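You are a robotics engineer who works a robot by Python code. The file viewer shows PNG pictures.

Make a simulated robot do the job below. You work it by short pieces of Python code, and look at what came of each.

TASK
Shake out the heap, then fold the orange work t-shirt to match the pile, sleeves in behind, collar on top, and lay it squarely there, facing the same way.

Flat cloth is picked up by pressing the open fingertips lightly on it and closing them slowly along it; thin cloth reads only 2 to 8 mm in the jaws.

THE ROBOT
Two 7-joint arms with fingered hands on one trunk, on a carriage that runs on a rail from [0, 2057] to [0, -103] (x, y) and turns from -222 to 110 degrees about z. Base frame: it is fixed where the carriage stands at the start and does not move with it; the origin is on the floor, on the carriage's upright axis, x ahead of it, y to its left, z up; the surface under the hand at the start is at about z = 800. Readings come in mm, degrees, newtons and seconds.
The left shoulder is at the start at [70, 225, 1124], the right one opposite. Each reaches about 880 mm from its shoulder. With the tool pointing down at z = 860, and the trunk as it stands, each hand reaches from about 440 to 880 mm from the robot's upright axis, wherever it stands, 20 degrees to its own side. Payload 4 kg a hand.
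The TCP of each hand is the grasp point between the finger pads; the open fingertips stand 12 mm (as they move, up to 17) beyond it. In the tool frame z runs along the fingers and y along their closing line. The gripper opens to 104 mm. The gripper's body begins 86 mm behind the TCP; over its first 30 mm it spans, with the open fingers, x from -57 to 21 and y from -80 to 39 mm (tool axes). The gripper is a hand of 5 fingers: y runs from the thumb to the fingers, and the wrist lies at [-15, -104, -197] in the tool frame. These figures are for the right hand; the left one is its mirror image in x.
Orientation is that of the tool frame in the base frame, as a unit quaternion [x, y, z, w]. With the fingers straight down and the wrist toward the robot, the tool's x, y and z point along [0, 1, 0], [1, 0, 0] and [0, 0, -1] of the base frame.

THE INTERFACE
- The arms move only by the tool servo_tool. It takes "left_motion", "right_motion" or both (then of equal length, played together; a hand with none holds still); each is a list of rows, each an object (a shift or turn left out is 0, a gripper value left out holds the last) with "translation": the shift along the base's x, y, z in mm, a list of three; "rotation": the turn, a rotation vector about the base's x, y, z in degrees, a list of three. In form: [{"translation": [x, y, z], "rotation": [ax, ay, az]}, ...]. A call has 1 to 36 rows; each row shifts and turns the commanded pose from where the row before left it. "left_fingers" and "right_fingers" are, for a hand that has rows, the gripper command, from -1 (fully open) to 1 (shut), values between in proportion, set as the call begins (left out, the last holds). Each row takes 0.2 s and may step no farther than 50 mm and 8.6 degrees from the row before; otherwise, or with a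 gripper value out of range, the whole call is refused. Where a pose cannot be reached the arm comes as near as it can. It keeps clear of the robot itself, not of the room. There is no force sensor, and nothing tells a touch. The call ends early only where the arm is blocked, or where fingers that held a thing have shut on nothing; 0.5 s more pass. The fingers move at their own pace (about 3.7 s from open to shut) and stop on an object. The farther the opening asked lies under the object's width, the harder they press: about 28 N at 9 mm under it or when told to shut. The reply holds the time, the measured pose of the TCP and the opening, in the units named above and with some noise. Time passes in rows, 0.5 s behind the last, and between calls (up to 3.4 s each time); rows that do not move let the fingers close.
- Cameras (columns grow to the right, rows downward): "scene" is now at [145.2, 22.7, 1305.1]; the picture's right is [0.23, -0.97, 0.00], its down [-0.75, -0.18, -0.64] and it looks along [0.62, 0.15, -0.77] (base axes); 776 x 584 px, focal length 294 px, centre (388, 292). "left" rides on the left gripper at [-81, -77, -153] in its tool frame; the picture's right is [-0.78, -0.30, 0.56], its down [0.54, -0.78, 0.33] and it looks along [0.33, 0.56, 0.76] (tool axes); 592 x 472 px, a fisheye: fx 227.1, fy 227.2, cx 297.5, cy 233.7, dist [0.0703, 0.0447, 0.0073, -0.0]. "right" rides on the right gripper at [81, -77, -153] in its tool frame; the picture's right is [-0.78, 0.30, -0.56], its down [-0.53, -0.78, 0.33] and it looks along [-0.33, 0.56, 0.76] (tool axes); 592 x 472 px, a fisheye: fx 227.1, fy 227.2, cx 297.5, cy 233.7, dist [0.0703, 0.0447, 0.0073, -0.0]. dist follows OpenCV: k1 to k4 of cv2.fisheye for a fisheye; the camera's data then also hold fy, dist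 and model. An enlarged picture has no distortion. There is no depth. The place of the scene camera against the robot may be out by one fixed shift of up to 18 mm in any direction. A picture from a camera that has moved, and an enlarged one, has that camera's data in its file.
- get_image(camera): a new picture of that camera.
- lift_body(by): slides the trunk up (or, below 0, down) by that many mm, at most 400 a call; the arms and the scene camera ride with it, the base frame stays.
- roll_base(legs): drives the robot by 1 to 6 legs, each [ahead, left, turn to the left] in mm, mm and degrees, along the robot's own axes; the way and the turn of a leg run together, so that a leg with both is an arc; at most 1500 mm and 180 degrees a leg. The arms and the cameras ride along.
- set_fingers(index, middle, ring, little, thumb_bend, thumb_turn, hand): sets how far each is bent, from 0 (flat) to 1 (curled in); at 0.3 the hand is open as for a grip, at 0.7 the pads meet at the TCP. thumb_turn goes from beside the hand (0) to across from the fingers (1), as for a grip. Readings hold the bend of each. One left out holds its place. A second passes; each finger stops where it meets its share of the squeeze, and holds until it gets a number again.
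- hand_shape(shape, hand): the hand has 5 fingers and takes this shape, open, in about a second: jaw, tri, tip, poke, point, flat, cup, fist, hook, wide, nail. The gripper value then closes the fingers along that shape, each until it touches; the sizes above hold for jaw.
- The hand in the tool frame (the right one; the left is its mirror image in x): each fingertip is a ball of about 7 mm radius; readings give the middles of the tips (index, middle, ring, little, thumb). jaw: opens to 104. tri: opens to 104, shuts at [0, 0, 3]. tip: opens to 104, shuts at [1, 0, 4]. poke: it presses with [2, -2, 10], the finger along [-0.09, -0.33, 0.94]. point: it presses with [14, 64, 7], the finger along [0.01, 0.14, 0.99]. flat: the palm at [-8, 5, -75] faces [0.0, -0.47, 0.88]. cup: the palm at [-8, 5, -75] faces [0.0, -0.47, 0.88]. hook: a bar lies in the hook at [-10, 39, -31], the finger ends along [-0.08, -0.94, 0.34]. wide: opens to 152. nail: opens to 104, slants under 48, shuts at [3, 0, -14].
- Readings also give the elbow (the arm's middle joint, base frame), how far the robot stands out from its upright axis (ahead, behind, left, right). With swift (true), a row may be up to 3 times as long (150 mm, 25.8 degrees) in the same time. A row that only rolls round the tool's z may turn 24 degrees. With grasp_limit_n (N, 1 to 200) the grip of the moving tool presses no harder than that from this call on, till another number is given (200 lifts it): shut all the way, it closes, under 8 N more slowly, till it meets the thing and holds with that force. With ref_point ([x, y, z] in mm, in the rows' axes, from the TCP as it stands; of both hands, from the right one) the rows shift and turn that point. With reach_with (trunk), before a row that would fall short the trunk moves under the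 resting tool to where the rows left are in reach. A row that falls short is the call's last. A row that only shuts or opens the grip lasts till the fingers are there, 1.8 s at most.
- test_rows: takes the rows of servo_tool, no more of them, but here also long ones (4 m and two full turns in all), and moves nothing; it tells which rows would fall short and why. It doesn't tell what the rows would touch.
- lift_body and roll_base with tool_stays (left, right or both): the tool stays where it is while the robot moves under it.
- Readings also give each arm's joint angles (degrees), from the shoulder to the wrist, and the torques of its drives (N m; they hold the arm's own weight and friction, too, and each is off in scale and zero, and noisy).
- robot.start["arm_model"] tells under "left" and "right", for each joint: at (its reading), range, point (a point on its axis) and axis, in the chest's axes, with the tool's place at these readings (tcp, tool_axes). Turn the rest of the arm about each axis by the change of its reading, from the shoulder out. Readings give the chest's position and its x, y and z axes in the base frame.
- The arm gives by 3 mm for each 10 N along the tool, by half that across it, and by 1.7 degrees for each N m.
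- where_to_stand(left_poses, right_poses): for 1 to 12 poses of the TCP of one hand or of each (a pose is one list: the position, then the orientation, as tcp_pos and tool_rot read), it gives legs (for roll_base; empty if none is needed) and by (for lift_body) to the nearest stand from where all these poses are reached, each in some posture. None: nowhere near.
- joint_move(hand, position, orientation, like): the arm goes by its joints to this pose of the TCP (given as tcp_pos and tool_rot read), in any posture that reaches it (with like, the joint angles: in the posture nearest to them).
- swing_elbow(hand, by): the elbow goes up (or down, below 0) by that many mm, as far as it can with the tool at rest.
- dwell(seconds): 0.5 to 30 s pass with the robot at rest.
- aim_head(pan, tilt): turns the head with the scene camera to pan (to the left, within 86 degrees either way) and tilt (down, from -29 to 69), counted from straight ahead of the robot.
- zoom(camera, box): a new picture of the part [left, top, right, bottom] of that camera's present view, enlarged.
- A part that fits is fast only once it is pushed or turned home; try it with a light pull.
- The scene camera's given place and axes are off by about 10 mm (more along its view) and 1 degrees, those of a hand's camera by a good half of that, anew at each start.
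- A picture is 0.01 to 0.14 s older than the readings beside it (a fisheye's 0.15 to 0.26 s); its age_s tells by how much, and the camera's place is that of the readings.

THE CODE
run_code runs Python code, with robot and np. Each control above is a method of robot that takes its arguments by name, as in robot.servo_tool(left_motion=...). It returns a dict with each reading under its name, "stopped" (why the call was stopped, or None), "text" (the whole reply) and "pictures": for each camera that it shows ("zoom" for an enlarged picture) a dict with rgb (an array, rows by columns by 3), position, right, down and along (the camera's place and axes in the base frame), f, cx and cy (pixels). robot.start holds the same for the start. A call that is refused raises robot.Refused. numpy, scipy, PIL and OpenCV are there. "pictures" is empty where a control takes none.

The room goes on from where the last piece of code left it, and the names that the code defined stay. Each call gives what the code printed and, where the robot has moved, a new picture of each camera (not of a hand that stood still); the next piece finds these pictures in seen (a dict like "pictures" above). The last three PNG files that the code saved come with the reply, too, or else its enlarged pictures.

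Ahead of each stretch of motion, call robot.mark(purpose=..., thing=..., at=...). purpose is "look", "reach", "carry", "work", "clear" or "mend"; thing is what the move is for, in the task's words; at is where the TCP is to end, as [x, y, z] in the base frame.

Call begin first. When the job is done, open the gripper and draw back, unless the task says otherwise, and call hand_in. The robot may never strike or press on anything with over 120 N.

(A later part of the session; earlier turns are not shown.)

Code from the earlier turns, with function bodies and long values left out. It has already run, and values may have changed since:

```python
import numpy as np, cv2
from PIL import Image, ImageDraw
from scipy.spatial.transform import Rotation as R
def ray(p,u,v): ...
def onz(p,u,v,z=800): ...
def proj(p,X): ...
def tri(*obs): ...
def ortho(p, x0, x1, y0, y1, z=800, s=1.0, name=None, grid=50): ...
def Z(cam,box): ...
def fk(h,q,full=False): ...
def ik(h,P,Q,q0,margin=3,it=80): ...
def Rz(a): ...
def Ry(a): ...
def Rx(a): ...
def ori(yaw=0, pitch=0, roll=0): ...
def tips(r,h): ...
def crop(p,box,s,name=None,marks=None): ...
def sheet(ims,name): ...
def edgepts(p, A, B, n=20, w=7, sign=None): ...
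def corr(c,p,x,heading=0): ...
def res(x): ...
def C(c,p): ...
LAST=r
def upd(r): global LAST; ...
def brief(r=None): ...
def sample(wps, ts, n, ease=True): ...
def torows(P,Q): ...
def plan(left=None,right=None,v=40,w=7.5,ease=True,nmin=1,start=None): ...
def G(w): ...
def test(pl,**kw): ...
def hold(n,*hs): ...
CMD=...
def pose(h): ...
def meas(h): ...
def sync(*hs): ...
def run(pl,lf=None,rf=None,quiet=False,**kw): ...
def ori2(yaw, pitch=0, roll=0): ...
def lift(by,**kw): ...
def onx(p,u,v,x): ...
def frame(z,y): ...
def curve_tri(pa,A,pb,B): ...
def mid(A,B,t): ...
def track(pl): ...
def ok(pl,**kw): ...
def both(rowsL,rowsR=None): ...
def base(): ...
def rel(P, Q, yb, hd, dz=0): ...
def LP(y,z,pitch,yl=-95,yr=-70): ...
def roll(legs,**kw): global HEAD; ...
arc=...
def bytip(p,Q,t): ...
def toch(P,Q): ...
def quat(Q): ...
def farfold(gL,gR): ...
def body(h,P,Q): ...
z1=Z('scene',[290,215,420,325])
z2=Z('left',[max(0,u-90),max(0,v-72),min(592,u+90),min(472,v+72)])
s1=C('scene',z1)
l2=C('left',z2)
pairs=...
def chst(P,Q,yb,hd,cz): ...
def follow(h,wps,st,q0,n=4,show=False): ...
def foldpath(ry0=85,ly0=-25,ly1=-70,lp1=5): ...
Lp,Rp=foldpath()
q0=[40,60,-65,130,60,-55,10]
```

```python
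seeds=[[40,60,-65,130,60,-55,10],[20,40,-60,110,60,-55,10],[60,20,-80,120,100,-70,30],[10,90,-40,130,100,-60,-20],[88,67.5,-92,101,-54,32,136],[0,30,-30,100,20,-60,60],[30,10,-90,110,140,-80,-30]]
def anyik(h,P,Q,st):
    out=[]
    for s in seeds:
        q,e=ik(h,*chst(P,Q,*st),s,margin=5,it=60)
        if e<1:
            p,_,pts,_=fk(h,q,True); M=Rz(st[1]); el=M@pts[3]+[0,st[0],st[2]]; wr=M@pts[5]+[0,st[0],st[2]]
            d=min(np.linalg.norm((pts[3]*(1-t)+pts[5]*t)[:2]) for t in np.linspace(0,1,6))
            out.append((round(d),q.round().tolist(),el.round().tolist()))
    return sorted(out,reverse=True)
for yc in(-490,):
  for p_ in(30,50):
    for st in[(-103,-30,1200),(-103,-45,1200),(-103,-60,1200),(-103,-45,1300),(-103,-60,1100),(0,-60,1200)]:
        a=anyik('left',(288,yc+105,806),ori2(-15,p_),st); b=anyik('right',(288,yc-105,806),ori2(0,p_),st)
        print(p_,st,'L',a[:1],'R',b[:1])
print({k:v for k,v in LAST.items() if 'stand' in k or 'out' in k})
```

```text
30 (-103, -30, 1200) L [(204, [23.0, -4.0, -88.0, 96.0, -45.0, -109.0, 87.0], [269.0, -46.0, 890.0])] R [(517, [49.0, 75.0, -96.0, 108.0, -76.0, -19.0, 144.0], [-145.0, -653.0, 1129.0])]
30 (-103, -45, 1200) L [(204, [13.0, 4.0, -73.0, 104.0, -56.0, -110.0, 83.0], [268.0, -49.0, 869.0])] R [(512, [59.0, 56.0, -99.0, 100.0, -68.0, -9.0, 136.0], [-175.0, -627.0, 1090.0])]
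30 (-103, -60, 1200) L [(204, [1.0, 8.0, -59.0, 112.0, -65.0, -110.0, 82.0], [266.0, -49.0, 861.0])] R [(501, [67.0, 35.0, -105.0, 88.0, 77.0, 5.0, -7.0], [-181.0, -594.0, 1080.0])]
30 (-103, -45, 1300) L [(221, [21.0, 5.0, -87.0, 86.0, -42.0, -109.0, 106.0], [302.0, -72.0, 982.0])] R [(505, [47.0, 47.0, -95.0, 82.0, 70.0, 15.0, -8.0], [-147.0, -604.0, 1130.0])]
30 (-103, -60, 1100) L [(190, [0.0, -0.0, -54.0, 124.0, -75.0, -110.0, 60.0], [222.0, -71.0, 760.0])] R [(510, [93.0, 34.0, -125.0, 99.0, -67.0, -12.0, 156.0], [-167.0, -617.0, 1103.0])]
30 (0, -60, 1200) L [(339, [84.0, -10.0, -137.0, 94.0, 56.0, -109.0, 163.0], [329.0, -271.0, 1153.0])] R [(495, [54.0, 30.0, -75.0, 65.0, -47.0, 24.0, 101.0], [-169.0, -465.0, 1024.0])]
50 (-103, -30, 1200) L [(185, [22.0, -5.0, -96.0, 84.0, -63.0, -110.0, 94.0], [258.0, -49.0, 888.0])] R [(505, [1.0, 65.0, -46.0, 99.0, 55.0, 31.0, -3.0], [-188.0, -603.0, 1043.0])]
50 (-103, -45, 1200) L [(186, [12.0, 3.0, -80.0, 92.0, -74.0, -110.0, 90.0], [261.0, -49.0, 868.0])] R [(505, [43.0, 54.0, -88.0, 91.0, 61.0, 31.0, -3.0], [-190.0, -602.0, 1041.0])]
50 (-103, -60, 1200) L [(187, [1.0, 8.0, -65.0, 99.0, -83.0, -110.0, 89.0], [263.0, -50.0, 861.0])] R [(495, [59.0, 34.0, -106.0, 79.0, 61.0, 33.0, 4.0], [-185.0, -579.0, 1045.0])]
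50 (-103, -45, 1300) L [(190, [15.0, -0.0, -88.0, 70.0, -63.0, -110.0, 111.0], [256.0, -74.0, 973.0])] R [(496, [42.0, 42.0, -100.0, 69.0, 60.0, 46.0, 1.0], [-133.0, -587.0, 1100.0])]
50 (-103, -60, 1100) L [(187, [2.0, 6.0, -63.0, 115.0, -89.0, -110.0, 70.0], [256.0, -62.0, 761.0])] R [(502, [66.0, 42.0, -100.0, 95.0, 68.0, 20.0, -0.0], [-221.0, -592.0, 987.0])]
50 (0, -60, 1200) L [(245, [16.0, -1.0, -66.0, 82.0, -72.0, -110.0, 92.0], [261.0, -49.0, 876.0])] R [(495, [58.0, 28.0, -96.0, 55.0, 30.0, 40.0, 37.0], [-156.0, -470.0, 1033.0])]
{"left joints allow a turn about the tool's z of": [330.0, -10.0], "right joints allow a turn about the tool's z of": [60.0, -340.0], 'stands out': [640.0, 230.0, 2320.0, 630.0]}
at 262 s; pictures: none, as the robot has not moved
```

```python
def paths(sh,ry=110):
    ys=-452+sh
    Rp=[((652,155,812),ori2(85,0,3)),((651,155,900),ori2(85,5)),((650,30+sh*0.8,1060),ori2(85,15)),((649,ys+250,1075),ori2(82,25)),((648,ys+130,985),ori2(80,40)),((648,ys+15,838),ori2(80,50)),((650,ys+12,812),ori2(ry,5))]
    Lp=[((492,119,810),ori2(-25,5,0)),((470,130,895),ori2(-40,5)),((464,10+sh*0.8,1050),ori2(-60,10)),((463,ys+240,1065),ori2(-65,15)),((462,ys+130,980),ori2(-65,10)),((462,ys+15,832),ori2(-60,5)),((445,ys+30,810),ori2(0,8))]
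    return Lp,Rp
for sh in(100,150,200,250):
  Lp,Rp=paths(sh)
  for st in[(-103,15,1080),(-103,20,1080),(-103,25,1080),(-61,15,1080),(-103,20,1111)]:
        a,qa=follow('left',Lp,st,q0); b,qb=follow('right',Rp,st,q0)
        print(sh,st,round(a,1),round(b,1),'elbow min',qa[:,3].min(),qb[:,3].min(),'q2',qa[:,1].min(),qb[:,1].min(),'q6',np.abs(qa[:,5]).max(),np.abs(qb[:,5]).max(),'q7',qb[:,6].min())
```

```text
100 (-103, 15, 1080) 68.3 0.5 elbow min 76.0 29.0 q2 -20.0 -6.0 q6 87.0 103.0 q7 -92.0
100 (-103, 20, 1080) 117.9 0.5 elbow min 75.0 43.0 q2 -20.0 5.0 q6 100.0 101.0 q7 -91.0
100 (-103, 25, 1080) 169.4 0.5 elbow min 75.0 53.0 q2 -20.0 15.0 q6 100.0 98.0 q7 -97.0
100 (-61, 15, 1080) 137.6 0.5 elbow min 73.0 43.0 q2 -20.0 4.0 q6 101.0 105.0 q7 -98.0
100 (-103, 20, 1111) 127.6 0.5 elbow min 74.0 40.0 q2 -20.0 4.0 q6 101.0 98.0 q7 -96.0
150 (-103, 15, 1080) 23.5 0.5 elbow min 86.0 29.0 q2 -20.0 -6.0 q6 97.0 99.0 q7 -87.0
150 (-103, 20, 1080) 65.5 0.5 elbow min 81.0 43.0 q2 -20.0 5.0 q6 97.0 98.0 q7 -88.0
150 (-103, 25, 1080) 104.6 0.5 elbow min 78.0 53.0 q2 -20.0 15.0 q6 102.0 95.0 q7 -92.0
150 (-61, 15, 1080) 82.7 0.5 elbow min 78.0 43.0 q2 -20.0 4.0 q6 96.0 102.0 q7 -91.0
150 (-103, 20, 1111) 60.0 0.5 elbow min 80.0 40.0 q2 -20.0 4.0 q6 95.0 95.0 q7 -92.0
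200 (-103, 15, 1080) 0.3 0.5 elbow min 93.0 29.0 q2 -14.0 -6.0 q6 101.0 96.0 q7 -83.0
200 (-103, 20, 1080) 0.5 0.5 elbow min 89.0 43.0 q2 -19.0 5.0 q6 99.0 95.0 q7 -85.0
200 (-103, 25, 1080) 32.6 0.5 elbow min 84.0 53.0 q2 -20.0 14.0 q6 93.0 92.0 q7 -88.0
200 (-61, 15, 1080) 4.3 0.5 elbow min 87.0 43.0 q2 -20.0 4.0 q6 98.0 99.0 q7 -86.0
200 (-103, 20, 1111) 0.4 0.5 elbow min 87.0 40.0 q2 -18.0 4.0 q6 96.0 92.0 q7 -89.0
250 (-103, 15, 1080) 0.4 2.0 elbow min 96.0 7.0 q2 -6.0 -18.0 q6 102.0 93.0 q7 -80.0
250 (-103, 20, 1080) 0.5 0.5 elbow min 92.0 33.0 q2 -11.0 -3.0 q6 100.0 92.0 q7 -82.0
250 (-103, 25, 1080) 0.2 0.5 elbow min 87.0 46.0 q2 -15.0 7.0 q6 97.0 90.0 q7 -85.0
250 (-61, 15, 1080) 0.3 0.5 elbow min 94.0 35.0 q2 -13.0 -4.0 q6 102.0 95.0 q7 -83.0
250 (-103, 20, 1111) 0.4 0.5 elbow min 93.0 37.0 q2 -10.0 -1.0 q6 97.0 89.0 q7 -86.0
at 262 s; pictures: none, as the robot has not moved
```

```python
def side(yaw,sup,dip=0):
    # hand pointing to yaw, dip below level; sup 0 = palm down, 90 = palm to the right (left hand), 180 = palm up
    z=np.array([np.cos(np.radians(dip)),0,-np.sin(np.radians(dip))]); y0=np.array([np.sin(np.radians(dip)),0,np.cos(np.radians(dip))])
    y=R.from_rotvec(-z*np.radians(sup)).as_matrix()@y0
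    return Rz(yaw)@frame(z,y)
print(side(0,90).round(2), side(0,0,90).round(2), ori2(0).round(2))
def follow2(h,wps,q,show=True,n=5):
    q=np.array(q,float)
    for i in range(len(wps)):
        w=0
        for t in (np.linspace(0,1,n+1)[1:] if i else [1]):
            A=wps[max(i-1,0)];B=wps[i]
            P=np.array(A[0])*(1-t)+np.array(B[0])*t; Q=mid(A[1],B[1],t); st=np.array(A[2])*(1-t)+np.array(B[2])*t
            q,e=ik(h,*chst(P,Q,*st),q); w=max(w,e)
        if show: print(h,np.round(B[0]),B[2],q.round(),round(w,1))
    return q
s0=(-103,20,1090)
Lw=[((450,-200,812),ori2(0,10),s0),((450,-150,950),side(0,40,55),s0),((450,-100,1150),side(0,80,25),(-103,20,1150)),((362,-725,1140),side(-72,85,20),(-103,-52,1150)),((520,-700,1000),side(-68,120,20),(-103,-52,1050)),((655,-672,848),side(-58,165,15),(-103,-52,1000))]
Rw=[((650,-218,812),ori2(125,10),s0),((650,-170,950),ori2(90,10),s0),((650,-100,1150),ori2(50,10),(-103,20,1150)),((394,-925,1140),ori2(-45,25),(-103,-52,1150)),((500,-885,1030),ori2(-42,50),(-103,-52,1050)),((580,-795,985),ori2(-38,55),(-103,-52,1000)),((705,-885,845),ori2(-38,40),(-103,10,1000))]
follow2('left',Lw,[70,0,-70,100,60,-70,20]); follow2('right',Rw,[50,50,-30,90,110,-80,-90])
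```

```text
[[ 0.  0.  1.]
 [ 0.  1.  0.]
 [-1.  0.  0.]] [[ 0.  1.  0.]
 [ 1.  0.  0.]
 [ 0.  0. -1.]] [[ 0.  1.  0.]
 [ 1.  0.  0.]
 [ 0.  0. -1.]]
left [ 450 -200  812] (-103, 20, 1090) [ 57. -15. -87.  98.  12. -98.  77.] 0.4
left [ 450 -150  950] (-103, 20, 1090) [  36.  -20.  -75.  110.  -41. -112.   79.] 25.7
left [ 450 -100 1150] (-103, 20, 1150) [  41.  -20.  -70.  117.  -57. -112.  109.] 56.8
left [ 362 -725 1140] (-103, -52, 1150) [ 70. -12. -57.  73. -21. -95. 137.] 62.5
left [ 520 -700 1000] (-103, -52, 1050) [ 68.  -6. -36.  65. -12. -91. 151.] 0.0
left [ 655 -672  848] (-103, -52, 1000) [ 66. -10.   3.  48. -16. -75. 169.] 0.1
right [ 650 -218  812] (-103, 20, 1090) [  60.   43.  -44.   53.  105. -104.  -96.] 0.0
right [ 650 -170  950] (-103, 20, 1090) [ 61.  52. -38.  82. 103. -83. -47.] 0.0
right [ 650 -100 1150] (-103, 20, 1150) [ 81.  47. -45.  96.  76. -83.  12.] 0.0
right [ 394 -925 1140] (-103, -52, 1150) [ 95.   8. -50.  19.  52. -45.   1.] 0.1
right [ 500 -885 1030] (-103, -52, 1050) [ 84.   4. -53.  30.  20. -18.  34.] 0.2
right [ 580 -795  985] (-103, -52, 1000) [ 81.  -7. -44.  29.  -9. -16.  51.] 0.1
right [ 705 -885  845] (-103, 10, 1000) [ 46.  73. -35.  43.  30. -18.  45.] 0.3
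at 262 s; pictures: none, as the robot has not moved
```

```python
robot.mark(purpose='reach',thing='hem corners of the orange t-shirt',at=[492,119,810])
r=roll([arc(-103,20)])
st=(LAST['robot x, y, heading'][1],LAST['robot x, y, heading'][2],LAST['chest position'][2])
PL,QL=np.array([488,121,895.]),ori2(-25,8,0); PR,QR=np.array([652,152,905.]),ori2(88,0,3)
qL,e1=ik('left',*chst(PL,QL,*st),[53,43,-59,114,51,-64,23]); qR,e2=ik('right',*chst(PR,QR,*st),[70,12,-55,55,84,-72,-40])
print(qL.round(),e1,qR.round(),e2)
r=upd(robot.joint_move(hand='left',position=PL.tolist(),orientation=quat(QL),like=qL.tolist())); sync(); brief()
robot.mark(purpose='reach',thing='hem corners of the orange t-shirt',at=[652,152,812])
r=upd(robot.joint_move(hand='right',position=PR.tolist(),orientation=quat(QR),like=qR.tolist())); sync(); brief()
```

```text
t 263.1 stopped None base [-4.1, -103.1, 20.2] chest z 1110.7
  left [475.7, 308.5, 952.4] z [0.35, -0.24, -0.91] y [0.75, -0.51, 0.42] w 30.7 q [88.1, 67.5, -91.6, 100.6, -53.7, 32.4, 136.4] elb [22.0, 474.0, 1105.0]
  right [625.6, -416.2, 963.0] z [0.28, 0.19, -0.94] y [0.77, 0.54, 0.34] w 31.8 q [27.1, 114.1, -47.0, 106.6, -24.5, 18.3, 123.5] elb [210.0, -600.0, 1229.0]
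[ 59.  37. -58. 114.  55. -68.  22.] 0.030841120712476647 [ 77.   5. -56.  43.  82. -73. -37.] 0.23554588507075191
t 266.1 stopped None base [-4.1, -103.3, 20.2] chest z 1111.4
  left [488.3, 120.7, 894.4] z [0.12, -0.06, -0.99] y [0.9, -0.42, 0.14] w 30.7 q [58.1, 36.4, -57.6, 114.0, 54.2, -68.4, 21.8] elb [155.0, 396.0, 970.0]
  right [625.8, -416.9, 962.6] z [0.28, 0.19, -0.94] y [0.77, 0.54, 0.34] w 31.8 q [27.1, 114.0, -47.2, 106.6, -24.6, 18.2, 123.4] elb [210.0, -600.0, 1229.0]
t 271.1 stopped None base [-4.1, -103.3, 20.2] chest z 1110.5
  left [488.6, 120.6, 894.6] z [0.13, -0.06, -0.99] y [0.9, -0.42, 0.14] w 30.7 q [58.2, 36.3, -57.6, 114.0, 54.3, -68.4, 21.9] elb [155.0, 396.0, 970.0]
  right [652.1, 151.9, 905.1] z [-0.05, 0.0, -1.0] y [0.04, 1.0, 0.0] w 31.8 q [77.4, 5.9, -56.9, 44.1, 82.2, -73.2, -36.7] elb [463.0, -190.0, 1047.0]
at 271 s; pictures: scene, right, left
```

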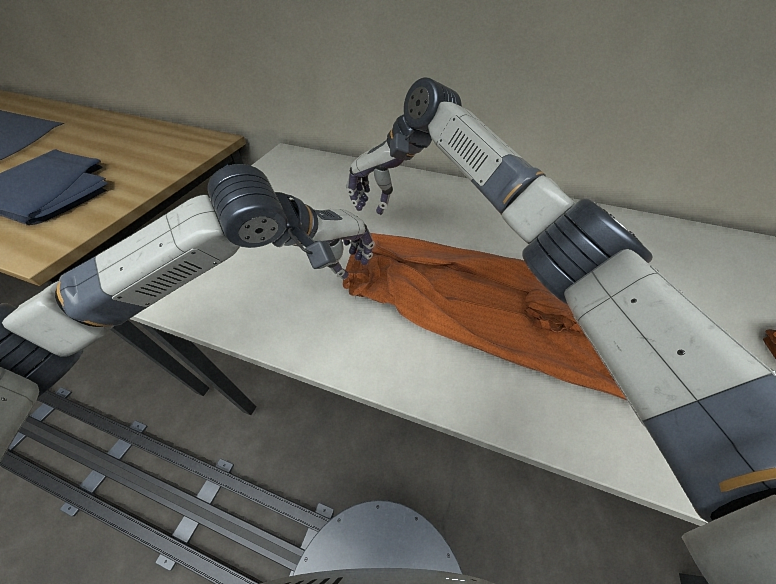

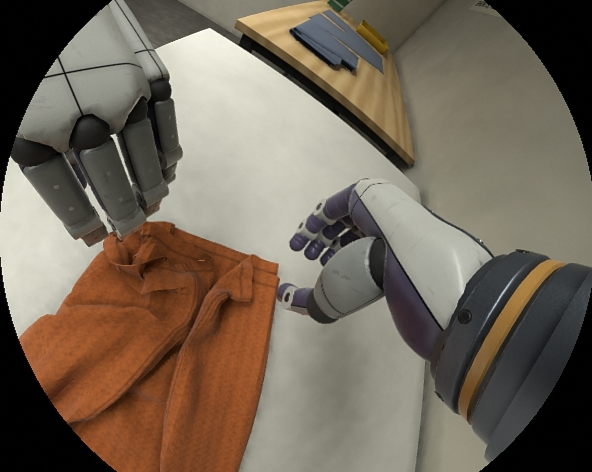

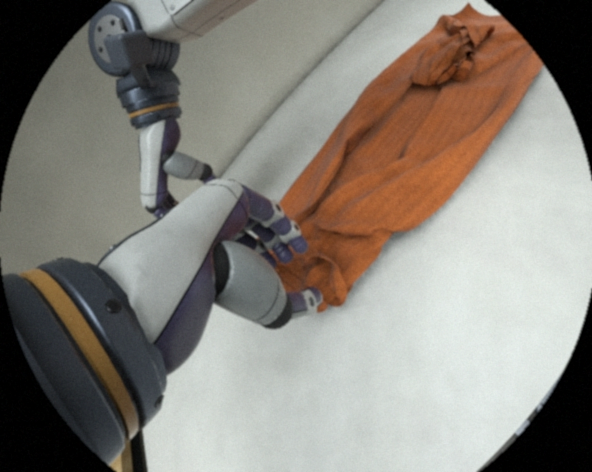

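```python
def zat(cam,P,half=80):
    p0=C(cam,robot.get_image(camera=cam)['pictures'][cam]); u,v=proj(p0,np.array([P],float))[0]
    H,W=p0['rgb'].shape[:2]; hv=half*H/W
    u=np.clip(u,half,W-half); v=np.clip(v,hv,H-hv)
    return C(cam,Z(cam,[u-half,v-hv,u+half,v+hv]))
zr=zat('right',(610,150,810),110); zl=zat('left',(505,120,810),70)
Image.fromarray(zr['rgb']).save('a.png'); Image.fromarray(zl['rgb']).save('b.png')
A=ortho(zr,440,720,30,230,z=806,s=2.6,grid=20); B=ortho(zl,440,720,30,230,z=806,s=2.6,grid=20)
S=Image.new('RGB',(A.width*2,A.height)); S.paste(A,(0,0)); S.paste(B,(A.width,0)); S.save('c.png')
print(tips(LAST,'left').round(), tips(LAST,'right').round())
```

```text
[[506. 106. 895.]
 [513. 121. 895.]
 [520. 135. 898.]
 [528. 149. 910.]
 [468. 130. 889.]] [[647. 174. 901.]
 [664. 175. 902.]
 [680. 174. 903.]
 [696. 174. 916.]
 [651. 130. 902.]]
at 271 s; pictures: a.png, b.png, c.png
```

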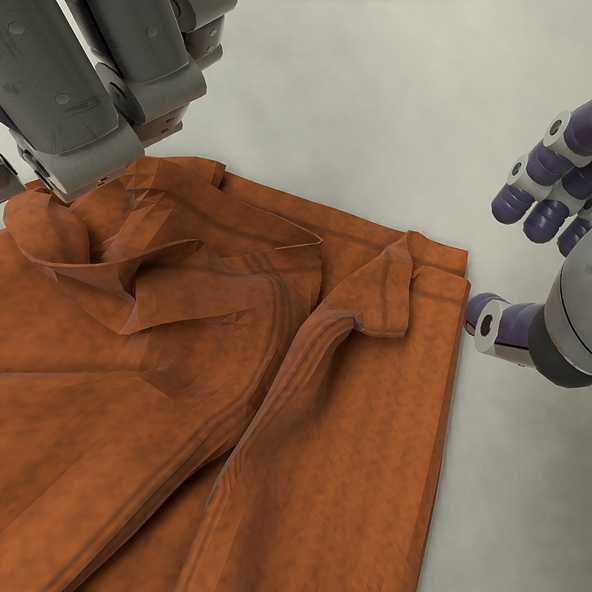

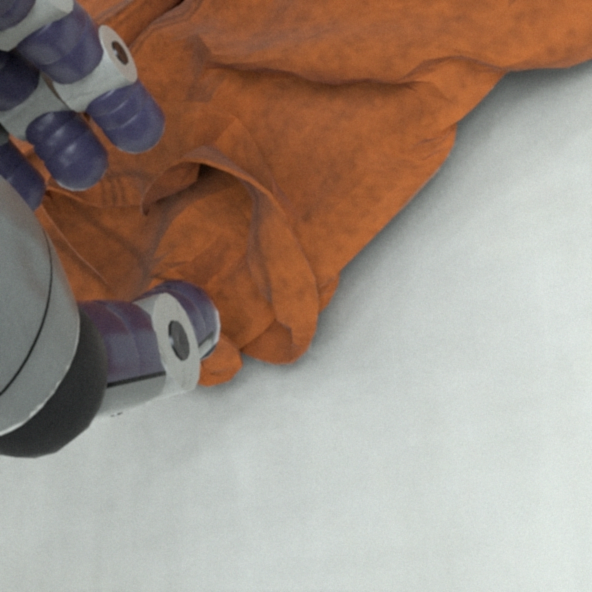

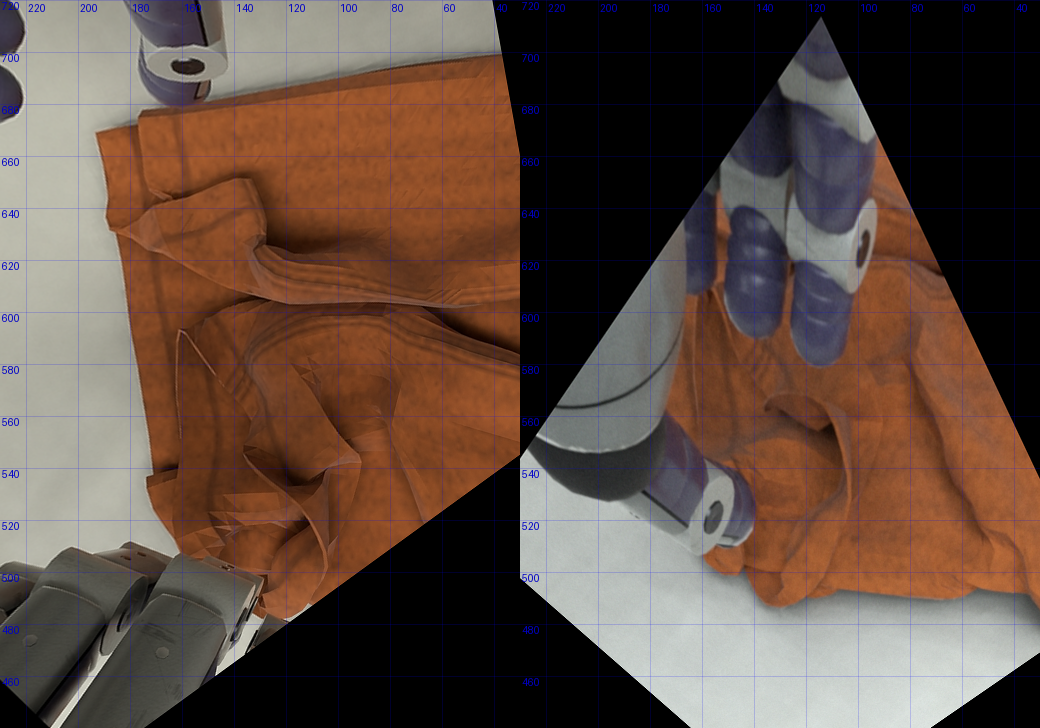

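```python
pl=plan(left=[((495,115,812),ori2(-20,8,0))],right=[((658,149,812),ori2(88,0,3))],v=22)
full=plan(left=[((495,115,812),ori2(-20,8,0)),((478,135,895),ori2(-40,5)),((466,170,1050),ori2(-60,10)),((463,10,1065),ori2(-65,15)),((462,-100,980),ori2(-65,10)),((462,-215,832),ori2(-60,5))],
          right=[((658,149,812),ori2(88,0,3)),((657,165,900),ori2(85,5)),((654,195,1060),ori2(85,15)),((652,20,1075),ori2(82,25)),((650,-100,985),ori2(80,40)),((650,-215,838),ori2(80,50))])
ok(full)
if ok(pl):
    r=run(pl,lf=G(36),rf=G(40))
    print(tips(r,'left').round(1),tips(r,'right').round(1))
```

```text
30 rows OK
5 rows OK
t 272.6 stopped None base [-4.1, -103.3, 20.3] chest z 1110.8
  left [494.1, 115.1, 816.2] z [0.13, -0.05, -0.99] y [0.93, -0.34, 0.14] w 36.3 q [49.6, 34.5, -60.9, 110.8, 41.6, -62.4, 26.4] elb [140.0, 380.0, 930.0]
  right [657.2, 148.9, 814.6] z [-0.05, -0.0, -1.0] y [0.04, 1.0, -0.0] w 41.1 q [70.8, 3.4, -56.4, 36.9, 80.3, -66.8, -45.1] elb [450.0, -179.0, 1009.0]
  meas-cmd {'left': [-0.9, 0.1, 4.2], 'right': [-0.8, -0.1, 2.6]}
[[515.5 101.  814.9]
 [521.  116.9 815.6]
 [527.  131.5 819.2]
 [532.5 146.2 832.3]
 [469.8 124.  809.8]] [[652.3 176.4 811.2]
 [669.4 175.2 810.9]
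 [685.2 174.6 813.1]
 [701.  177.1 824.5]
 [655.7 120.9 812.3]]
at 273 s; pictures: scene, right, left
```

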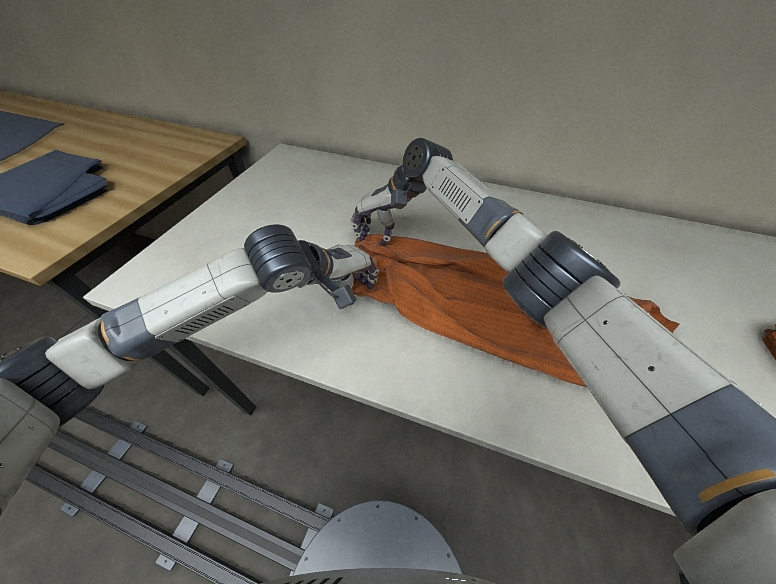

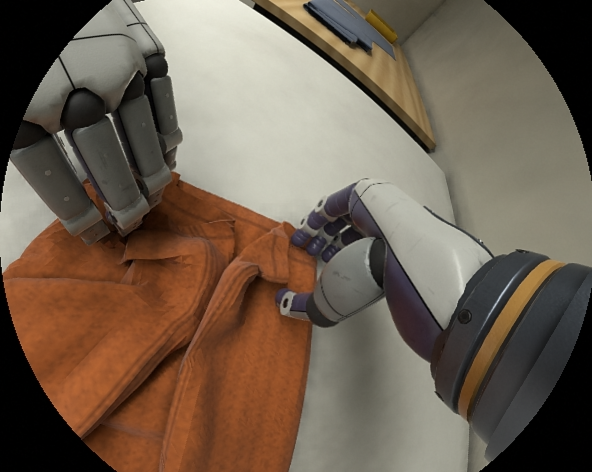

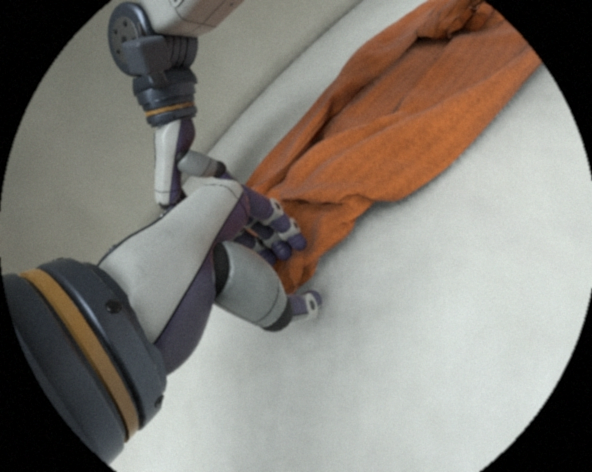

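```python
robot.mark(purpose='work',thing='fold the hem of the orange t-shirt over to the shoulders',at=[650,165,870])
r=run(hold(3,'left','right'),lf=1,rf=1,quiet=True)
for i in range(3):
    print(r['t'],r['left_grip_width'],r['right_grip_width'])
    if max(r['left_grip_width'],r['right_grip_width'])<8: break
    r=run(hold(2,'left','right'),quiet=True)
brief()
if not r['stopped']:
    pl=plan(left=[((484,130,868),ori2(-35,6))],right=[((657,162,872),ori2(86,4,1))],v=18)
    r=run(pl)
zr=zat('right',CMD['right'][0]-[30,0,20],110); zl=zat('left',CMD['left'][0]-[0,0,20],80)
Image.fromarray(zr['rgb']).save('a.png'); Image.fromarray(zl['rgb']).save('b.png')
Image.fromarray(zat('scene',(570,100,830),70)['rgb']).save('c.png')
```

```text
275.6 0.0 0.0
t 275.6 stopped None base [-4.1, -103.3, 20.2] chest z 1110.5
  left [494.8, 114.6, 817.0] z [0.14, -0.05, -0.99] y [0.93, -0.34, 0.15] w 0.0 q [49.6, 34.5, -60.9, 110.9, 41.3, -62.2, 26.4] elb [140.0, 380.0, 930.0]
  right [656.7, 148.8, 815.7] z [-0.05, -0.0, -1.0] y [0.04, 1.0, -0.0] w 0.0 q [70.8, 3.5, -56.5, 37.3, 80.3, -66.9, -44.8] elb [450.0, -180.0, 1009.0]
t 277.1 stopped None base [-4.1, -103.3, 20.2] chest z 1111.0
  left [483.7, 130.7, 868.2] z [0.09, -0.06, -0.99] y [0.81, -0.57, 0.11] w 0.0 q [57.4, 38.5, -58.9, 109.5, 64.4, -63.4, 6.3] elb [144.0, 403.0, 971.0]
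  right [656.9, 161.3, 871.8] z [-0.01, 0.07, -1.0] y [0.07, 1.0, 0.07] w 0.0 q [72.8, 6.9, -56.7, 46.9, 80.3, -66.1, -37.0] elb [459.0, -198.0, 1021.0]
  meas-cmd {'left': [-0.3, 0.7, 0.2], 'right': [-0.1, -0.7, -0.2]}
at 277 s; pictures: scene, right, left, a.png, b.png, c.png
```

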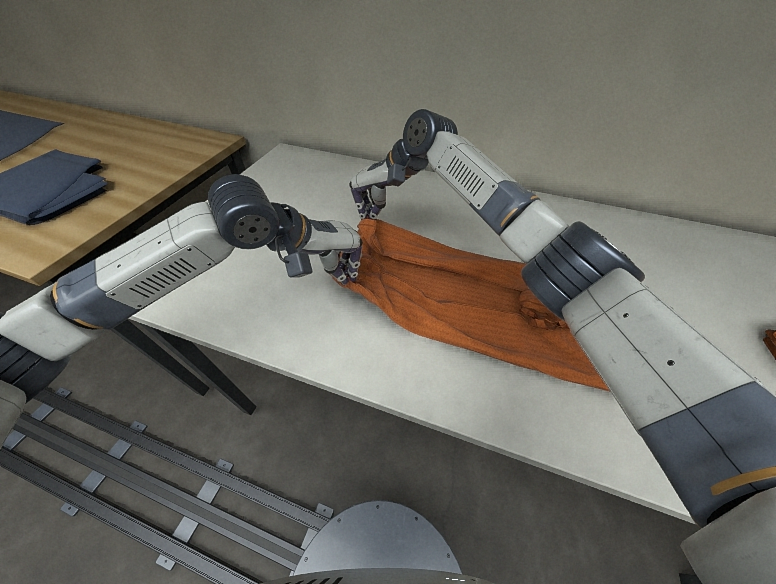

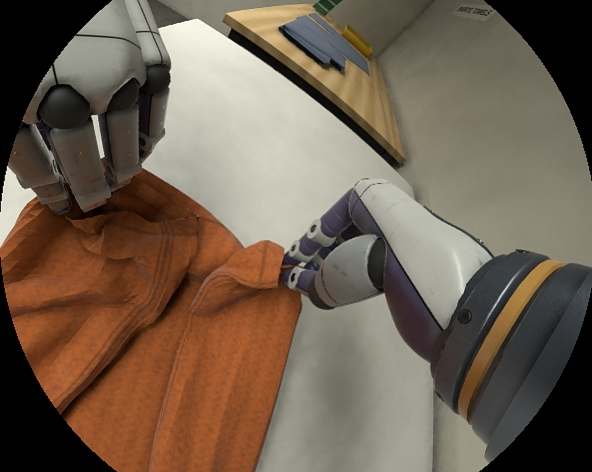

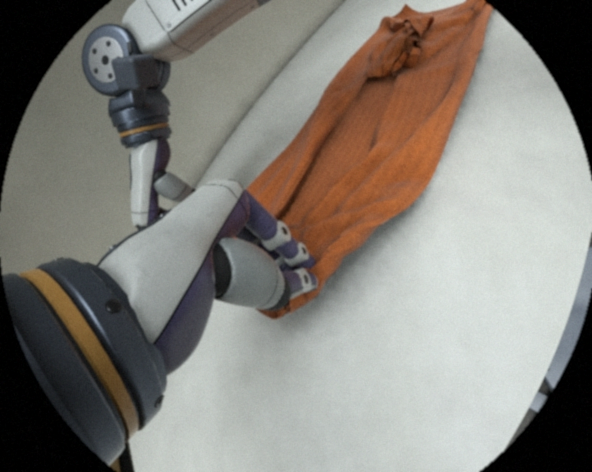

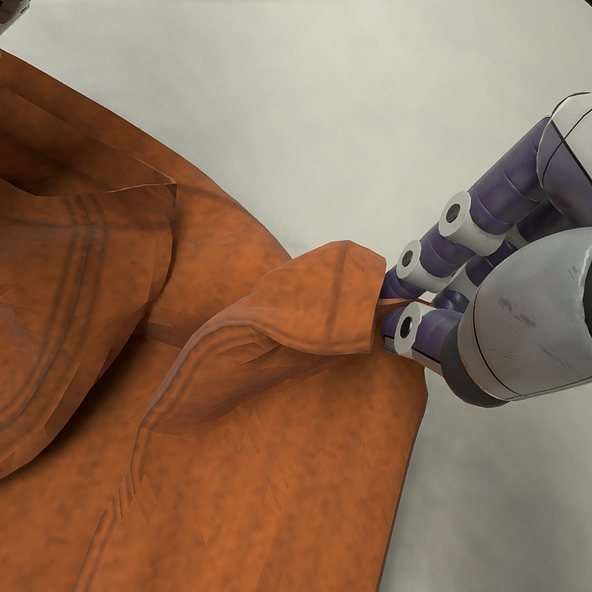

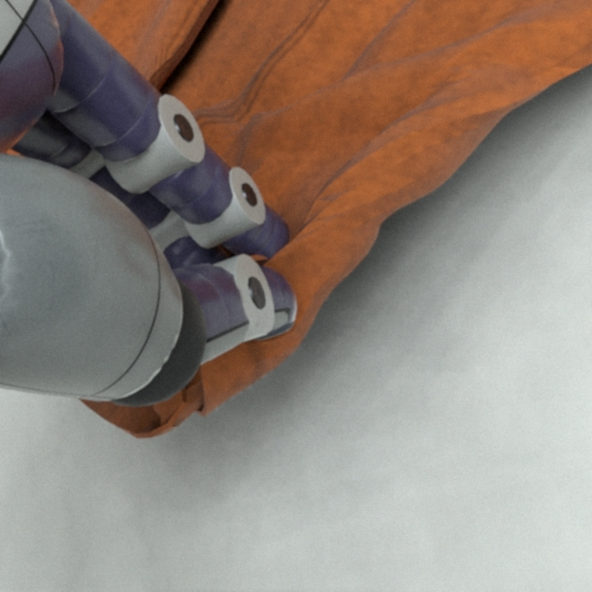

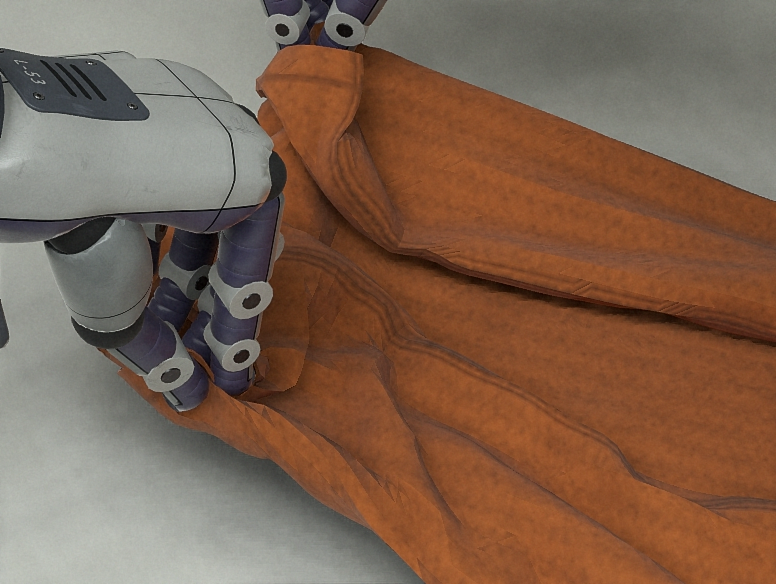

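```python
robot.mark(purpose='work',thing='fold the hem of the orange t-shirt over to the shoulders',at=[654,205,1075])
pl=plan(left=[((472,168,960),ori2(-52,8)),((466,178,1068),ori2(-62,10))],right=[((656,196,965),ori2(85,8)),((655,205,1075),ori2(85,15))],v=24)
if ok(pl): r=run(pl)
ps=C('scene',robot.get_image(camera='scene')['pictures']['scene'])
ortho(ps,300,900,-650,350,z=805,s=1.2,name='o.png')
Image.fromarray(zat('scene',(560,50,900),150)['rgb']).save('c.png')
```

```text
9 rows OK
t 279.5 stopped None base [-4.1, -103.3, 20.2] chest z 1110.7
  left [465.3, 178.7, 1067.8] z [0.08, -0.16, -0.98] y [0.46, -0.87, 0.18] w 0.0 q [76.8, 38.3, -46.4, 94.2, 104.4, -84.2, -26.6] elb [175.0, 415.0, 1061.0]
  right [654.7, 204.6, 1074.9] z [0.02, 0.25, -0.97] y [0.08, 0.96, 0.25] w 0.0 q [88.5, 2.5, -49.6, 42.6, 84.0, -70.3, -31.7] elb [463.0, -170.0, 1115.0]
  meas-cmd {'left': [-0.7, 0.7, -0.2], 'right': [-0.3, -0.4, -0.1]}
at 280 s; pictures: scene, right, left, o.png, c.png
```

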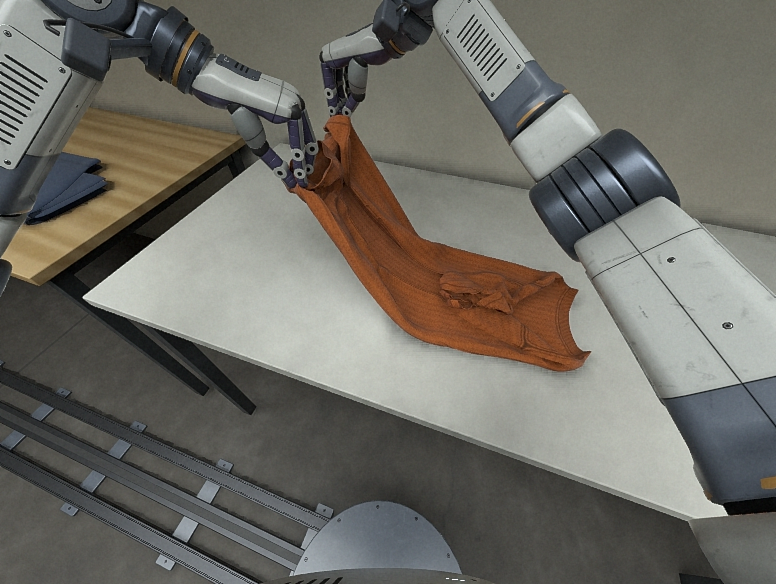

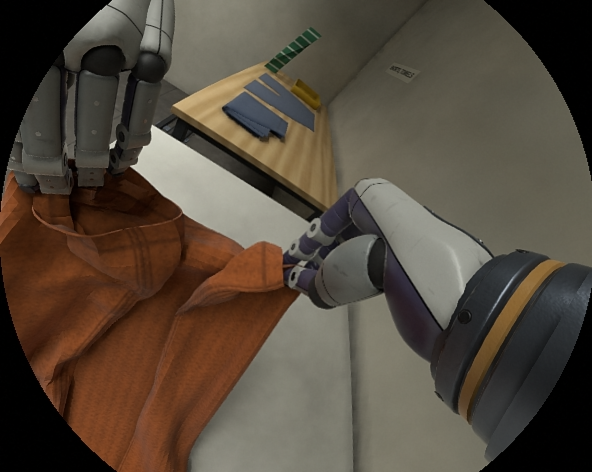

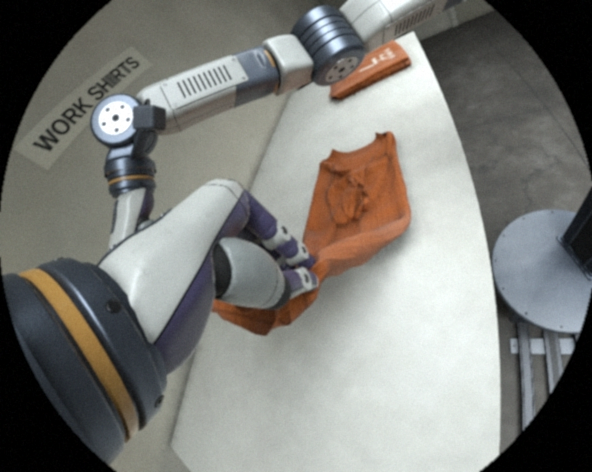

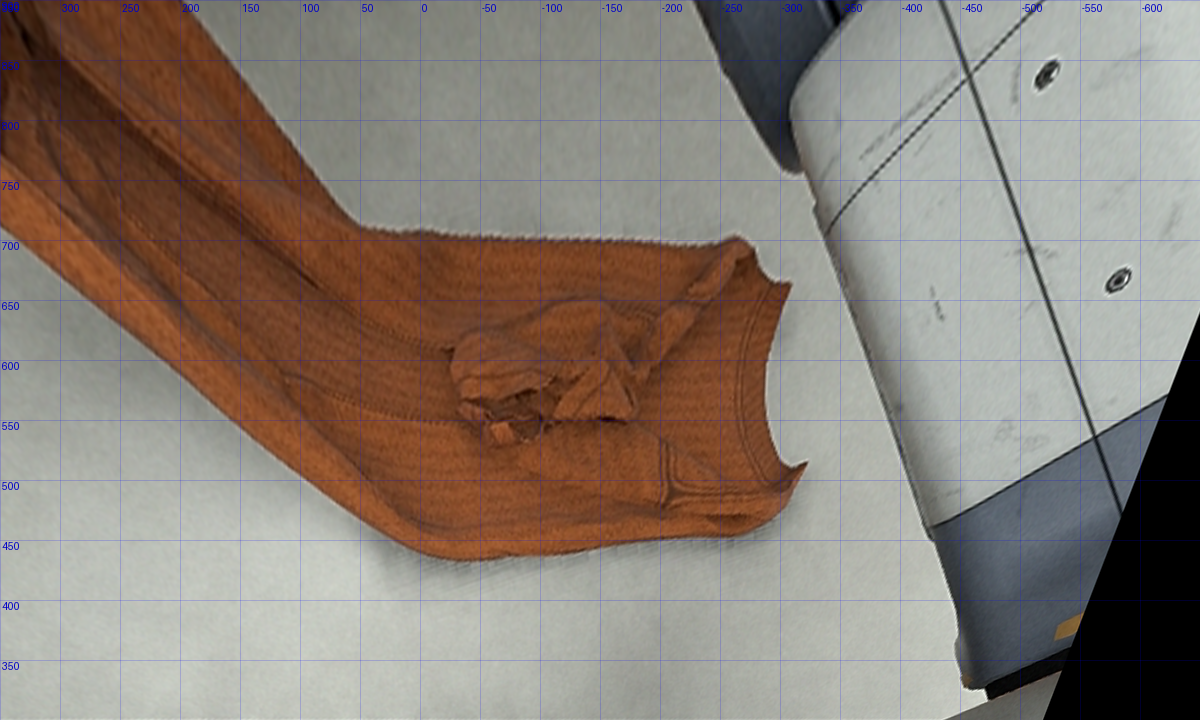

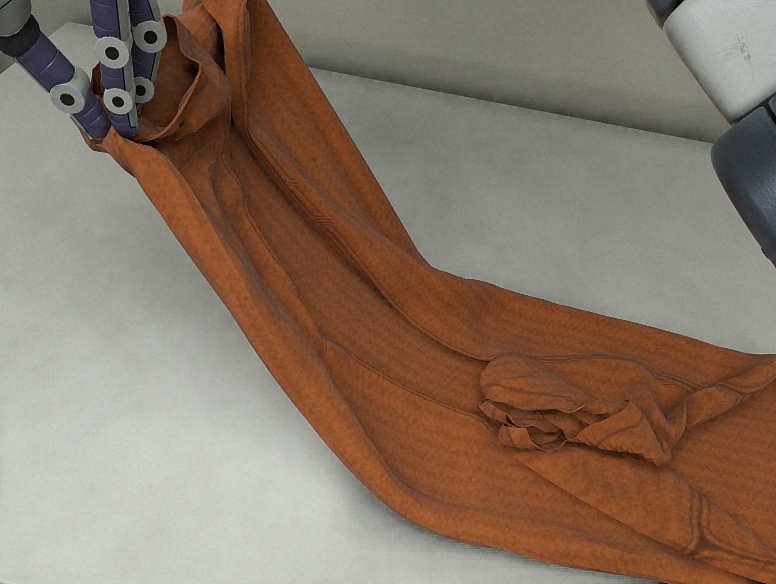

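```python
robot.mark(purpose='work',thing='fold the hem of the orange t-shirt over to the shoulders',at=[662,-110,985])
Lw=[((466,188,1104),ori2(-63,10)),((466,50,1108),ori2(-65,12)),((466,-45,1045),ori2(-65,11)),((466,-120,980),ori2(-64,9))]
Rw=[((655,192,1106),ori2(85,18)),((658,62,1114),ori2(84,26)),((660,-35,1050),ori2(82,34)),((662,-110,985),ori2(81,41))]
pl=plan(left=Lw,right=Rw,v=26)
ok(plan(left=Lw+[((475,-245,832),ori2(-60,5))],right=Rw+[((668,-235,838),ori2(80,50))]))
if ok(pl): r=run(pl)
ps=C('scene',robot.get_image(camera='scene')['pictures']['scene'])
zs=zat('scene',(570,-130,830),150); Image.fromarray(zs['rgb']).save('c.png')
ortho(zs,350,800,-400,200,z=805,s=1.8,name='o.png')
```

```text
17 rows OK
19 rows OK
t 284.4 stopped None base [-4.1, -103.2, 20.2] chest z 1110.8
  left [465.2, -119.4, 979.4] z [0.06, -0.14, -0.99] y [0.44, -0.89, 0.15] w 0.0 q [77.0, 7.9, -67.8, 100.5, 77.2, -66.2, 4.3] elb [290.0, 276.0, 1042.0]
  right [661.4, -110.5, 984.6] z [0.1, 0.65, -0.76] y [0.12, 0.75, 0.65] w 0.0 q [40.0, 46.4, -17.3, 87.5, 111.5, -61.6, -52.1] elb [384.0, -457.0, 940.0]
  meas-cmd {'left': [-0.8, 0.6, -0.6], 'right': [-0.6, -0.5, -0.4]}
at 285 s; pictures: scene, right, left, c.png, o.png
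```

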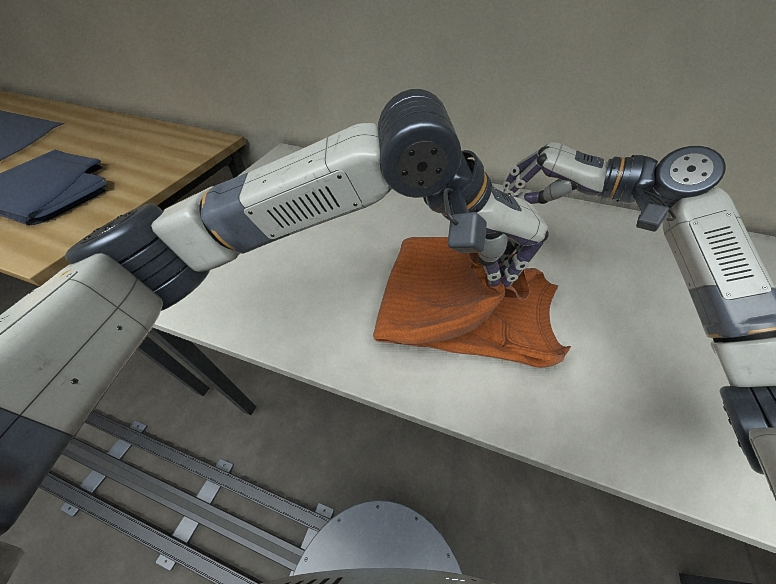

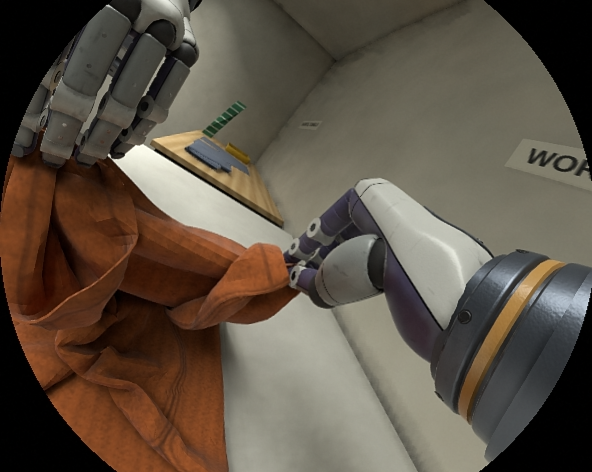

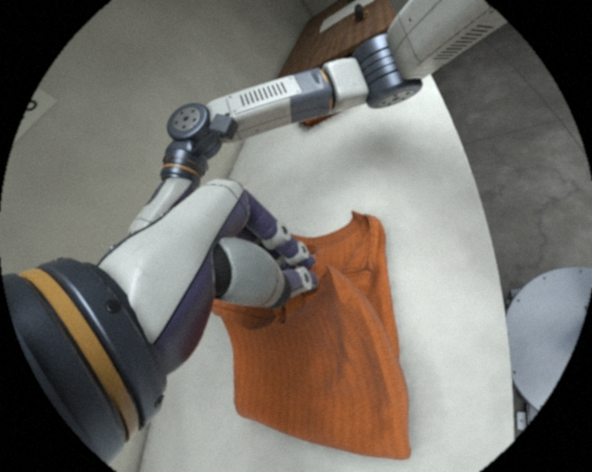

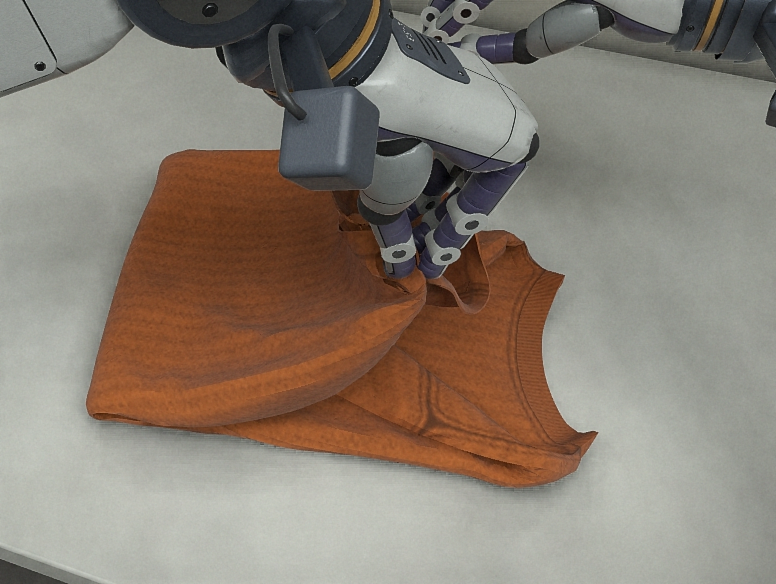

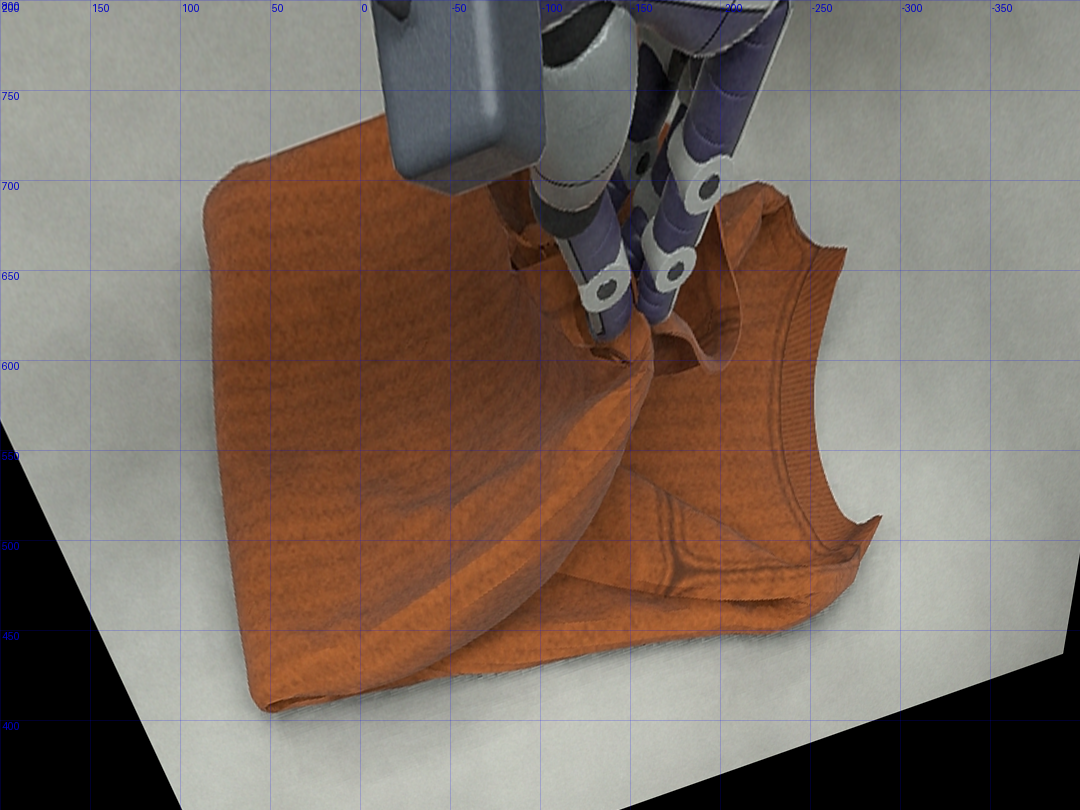

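```python
zr=zat('right',(560,-100,950),130); zl=zat('left',(540,-100,950),100)
Image.fromarray(zr['rgb']).save('a.png'); Image.fromarray(zl['rgb']).save('b.png')
zl2=zat('left',(480,-150,805),130)
ortho(zl2,350,800,-400,200,z=805,s=1.8,name='o.png')
```

```text
at 285 s; pictures: a.png, b.png, o.png
```

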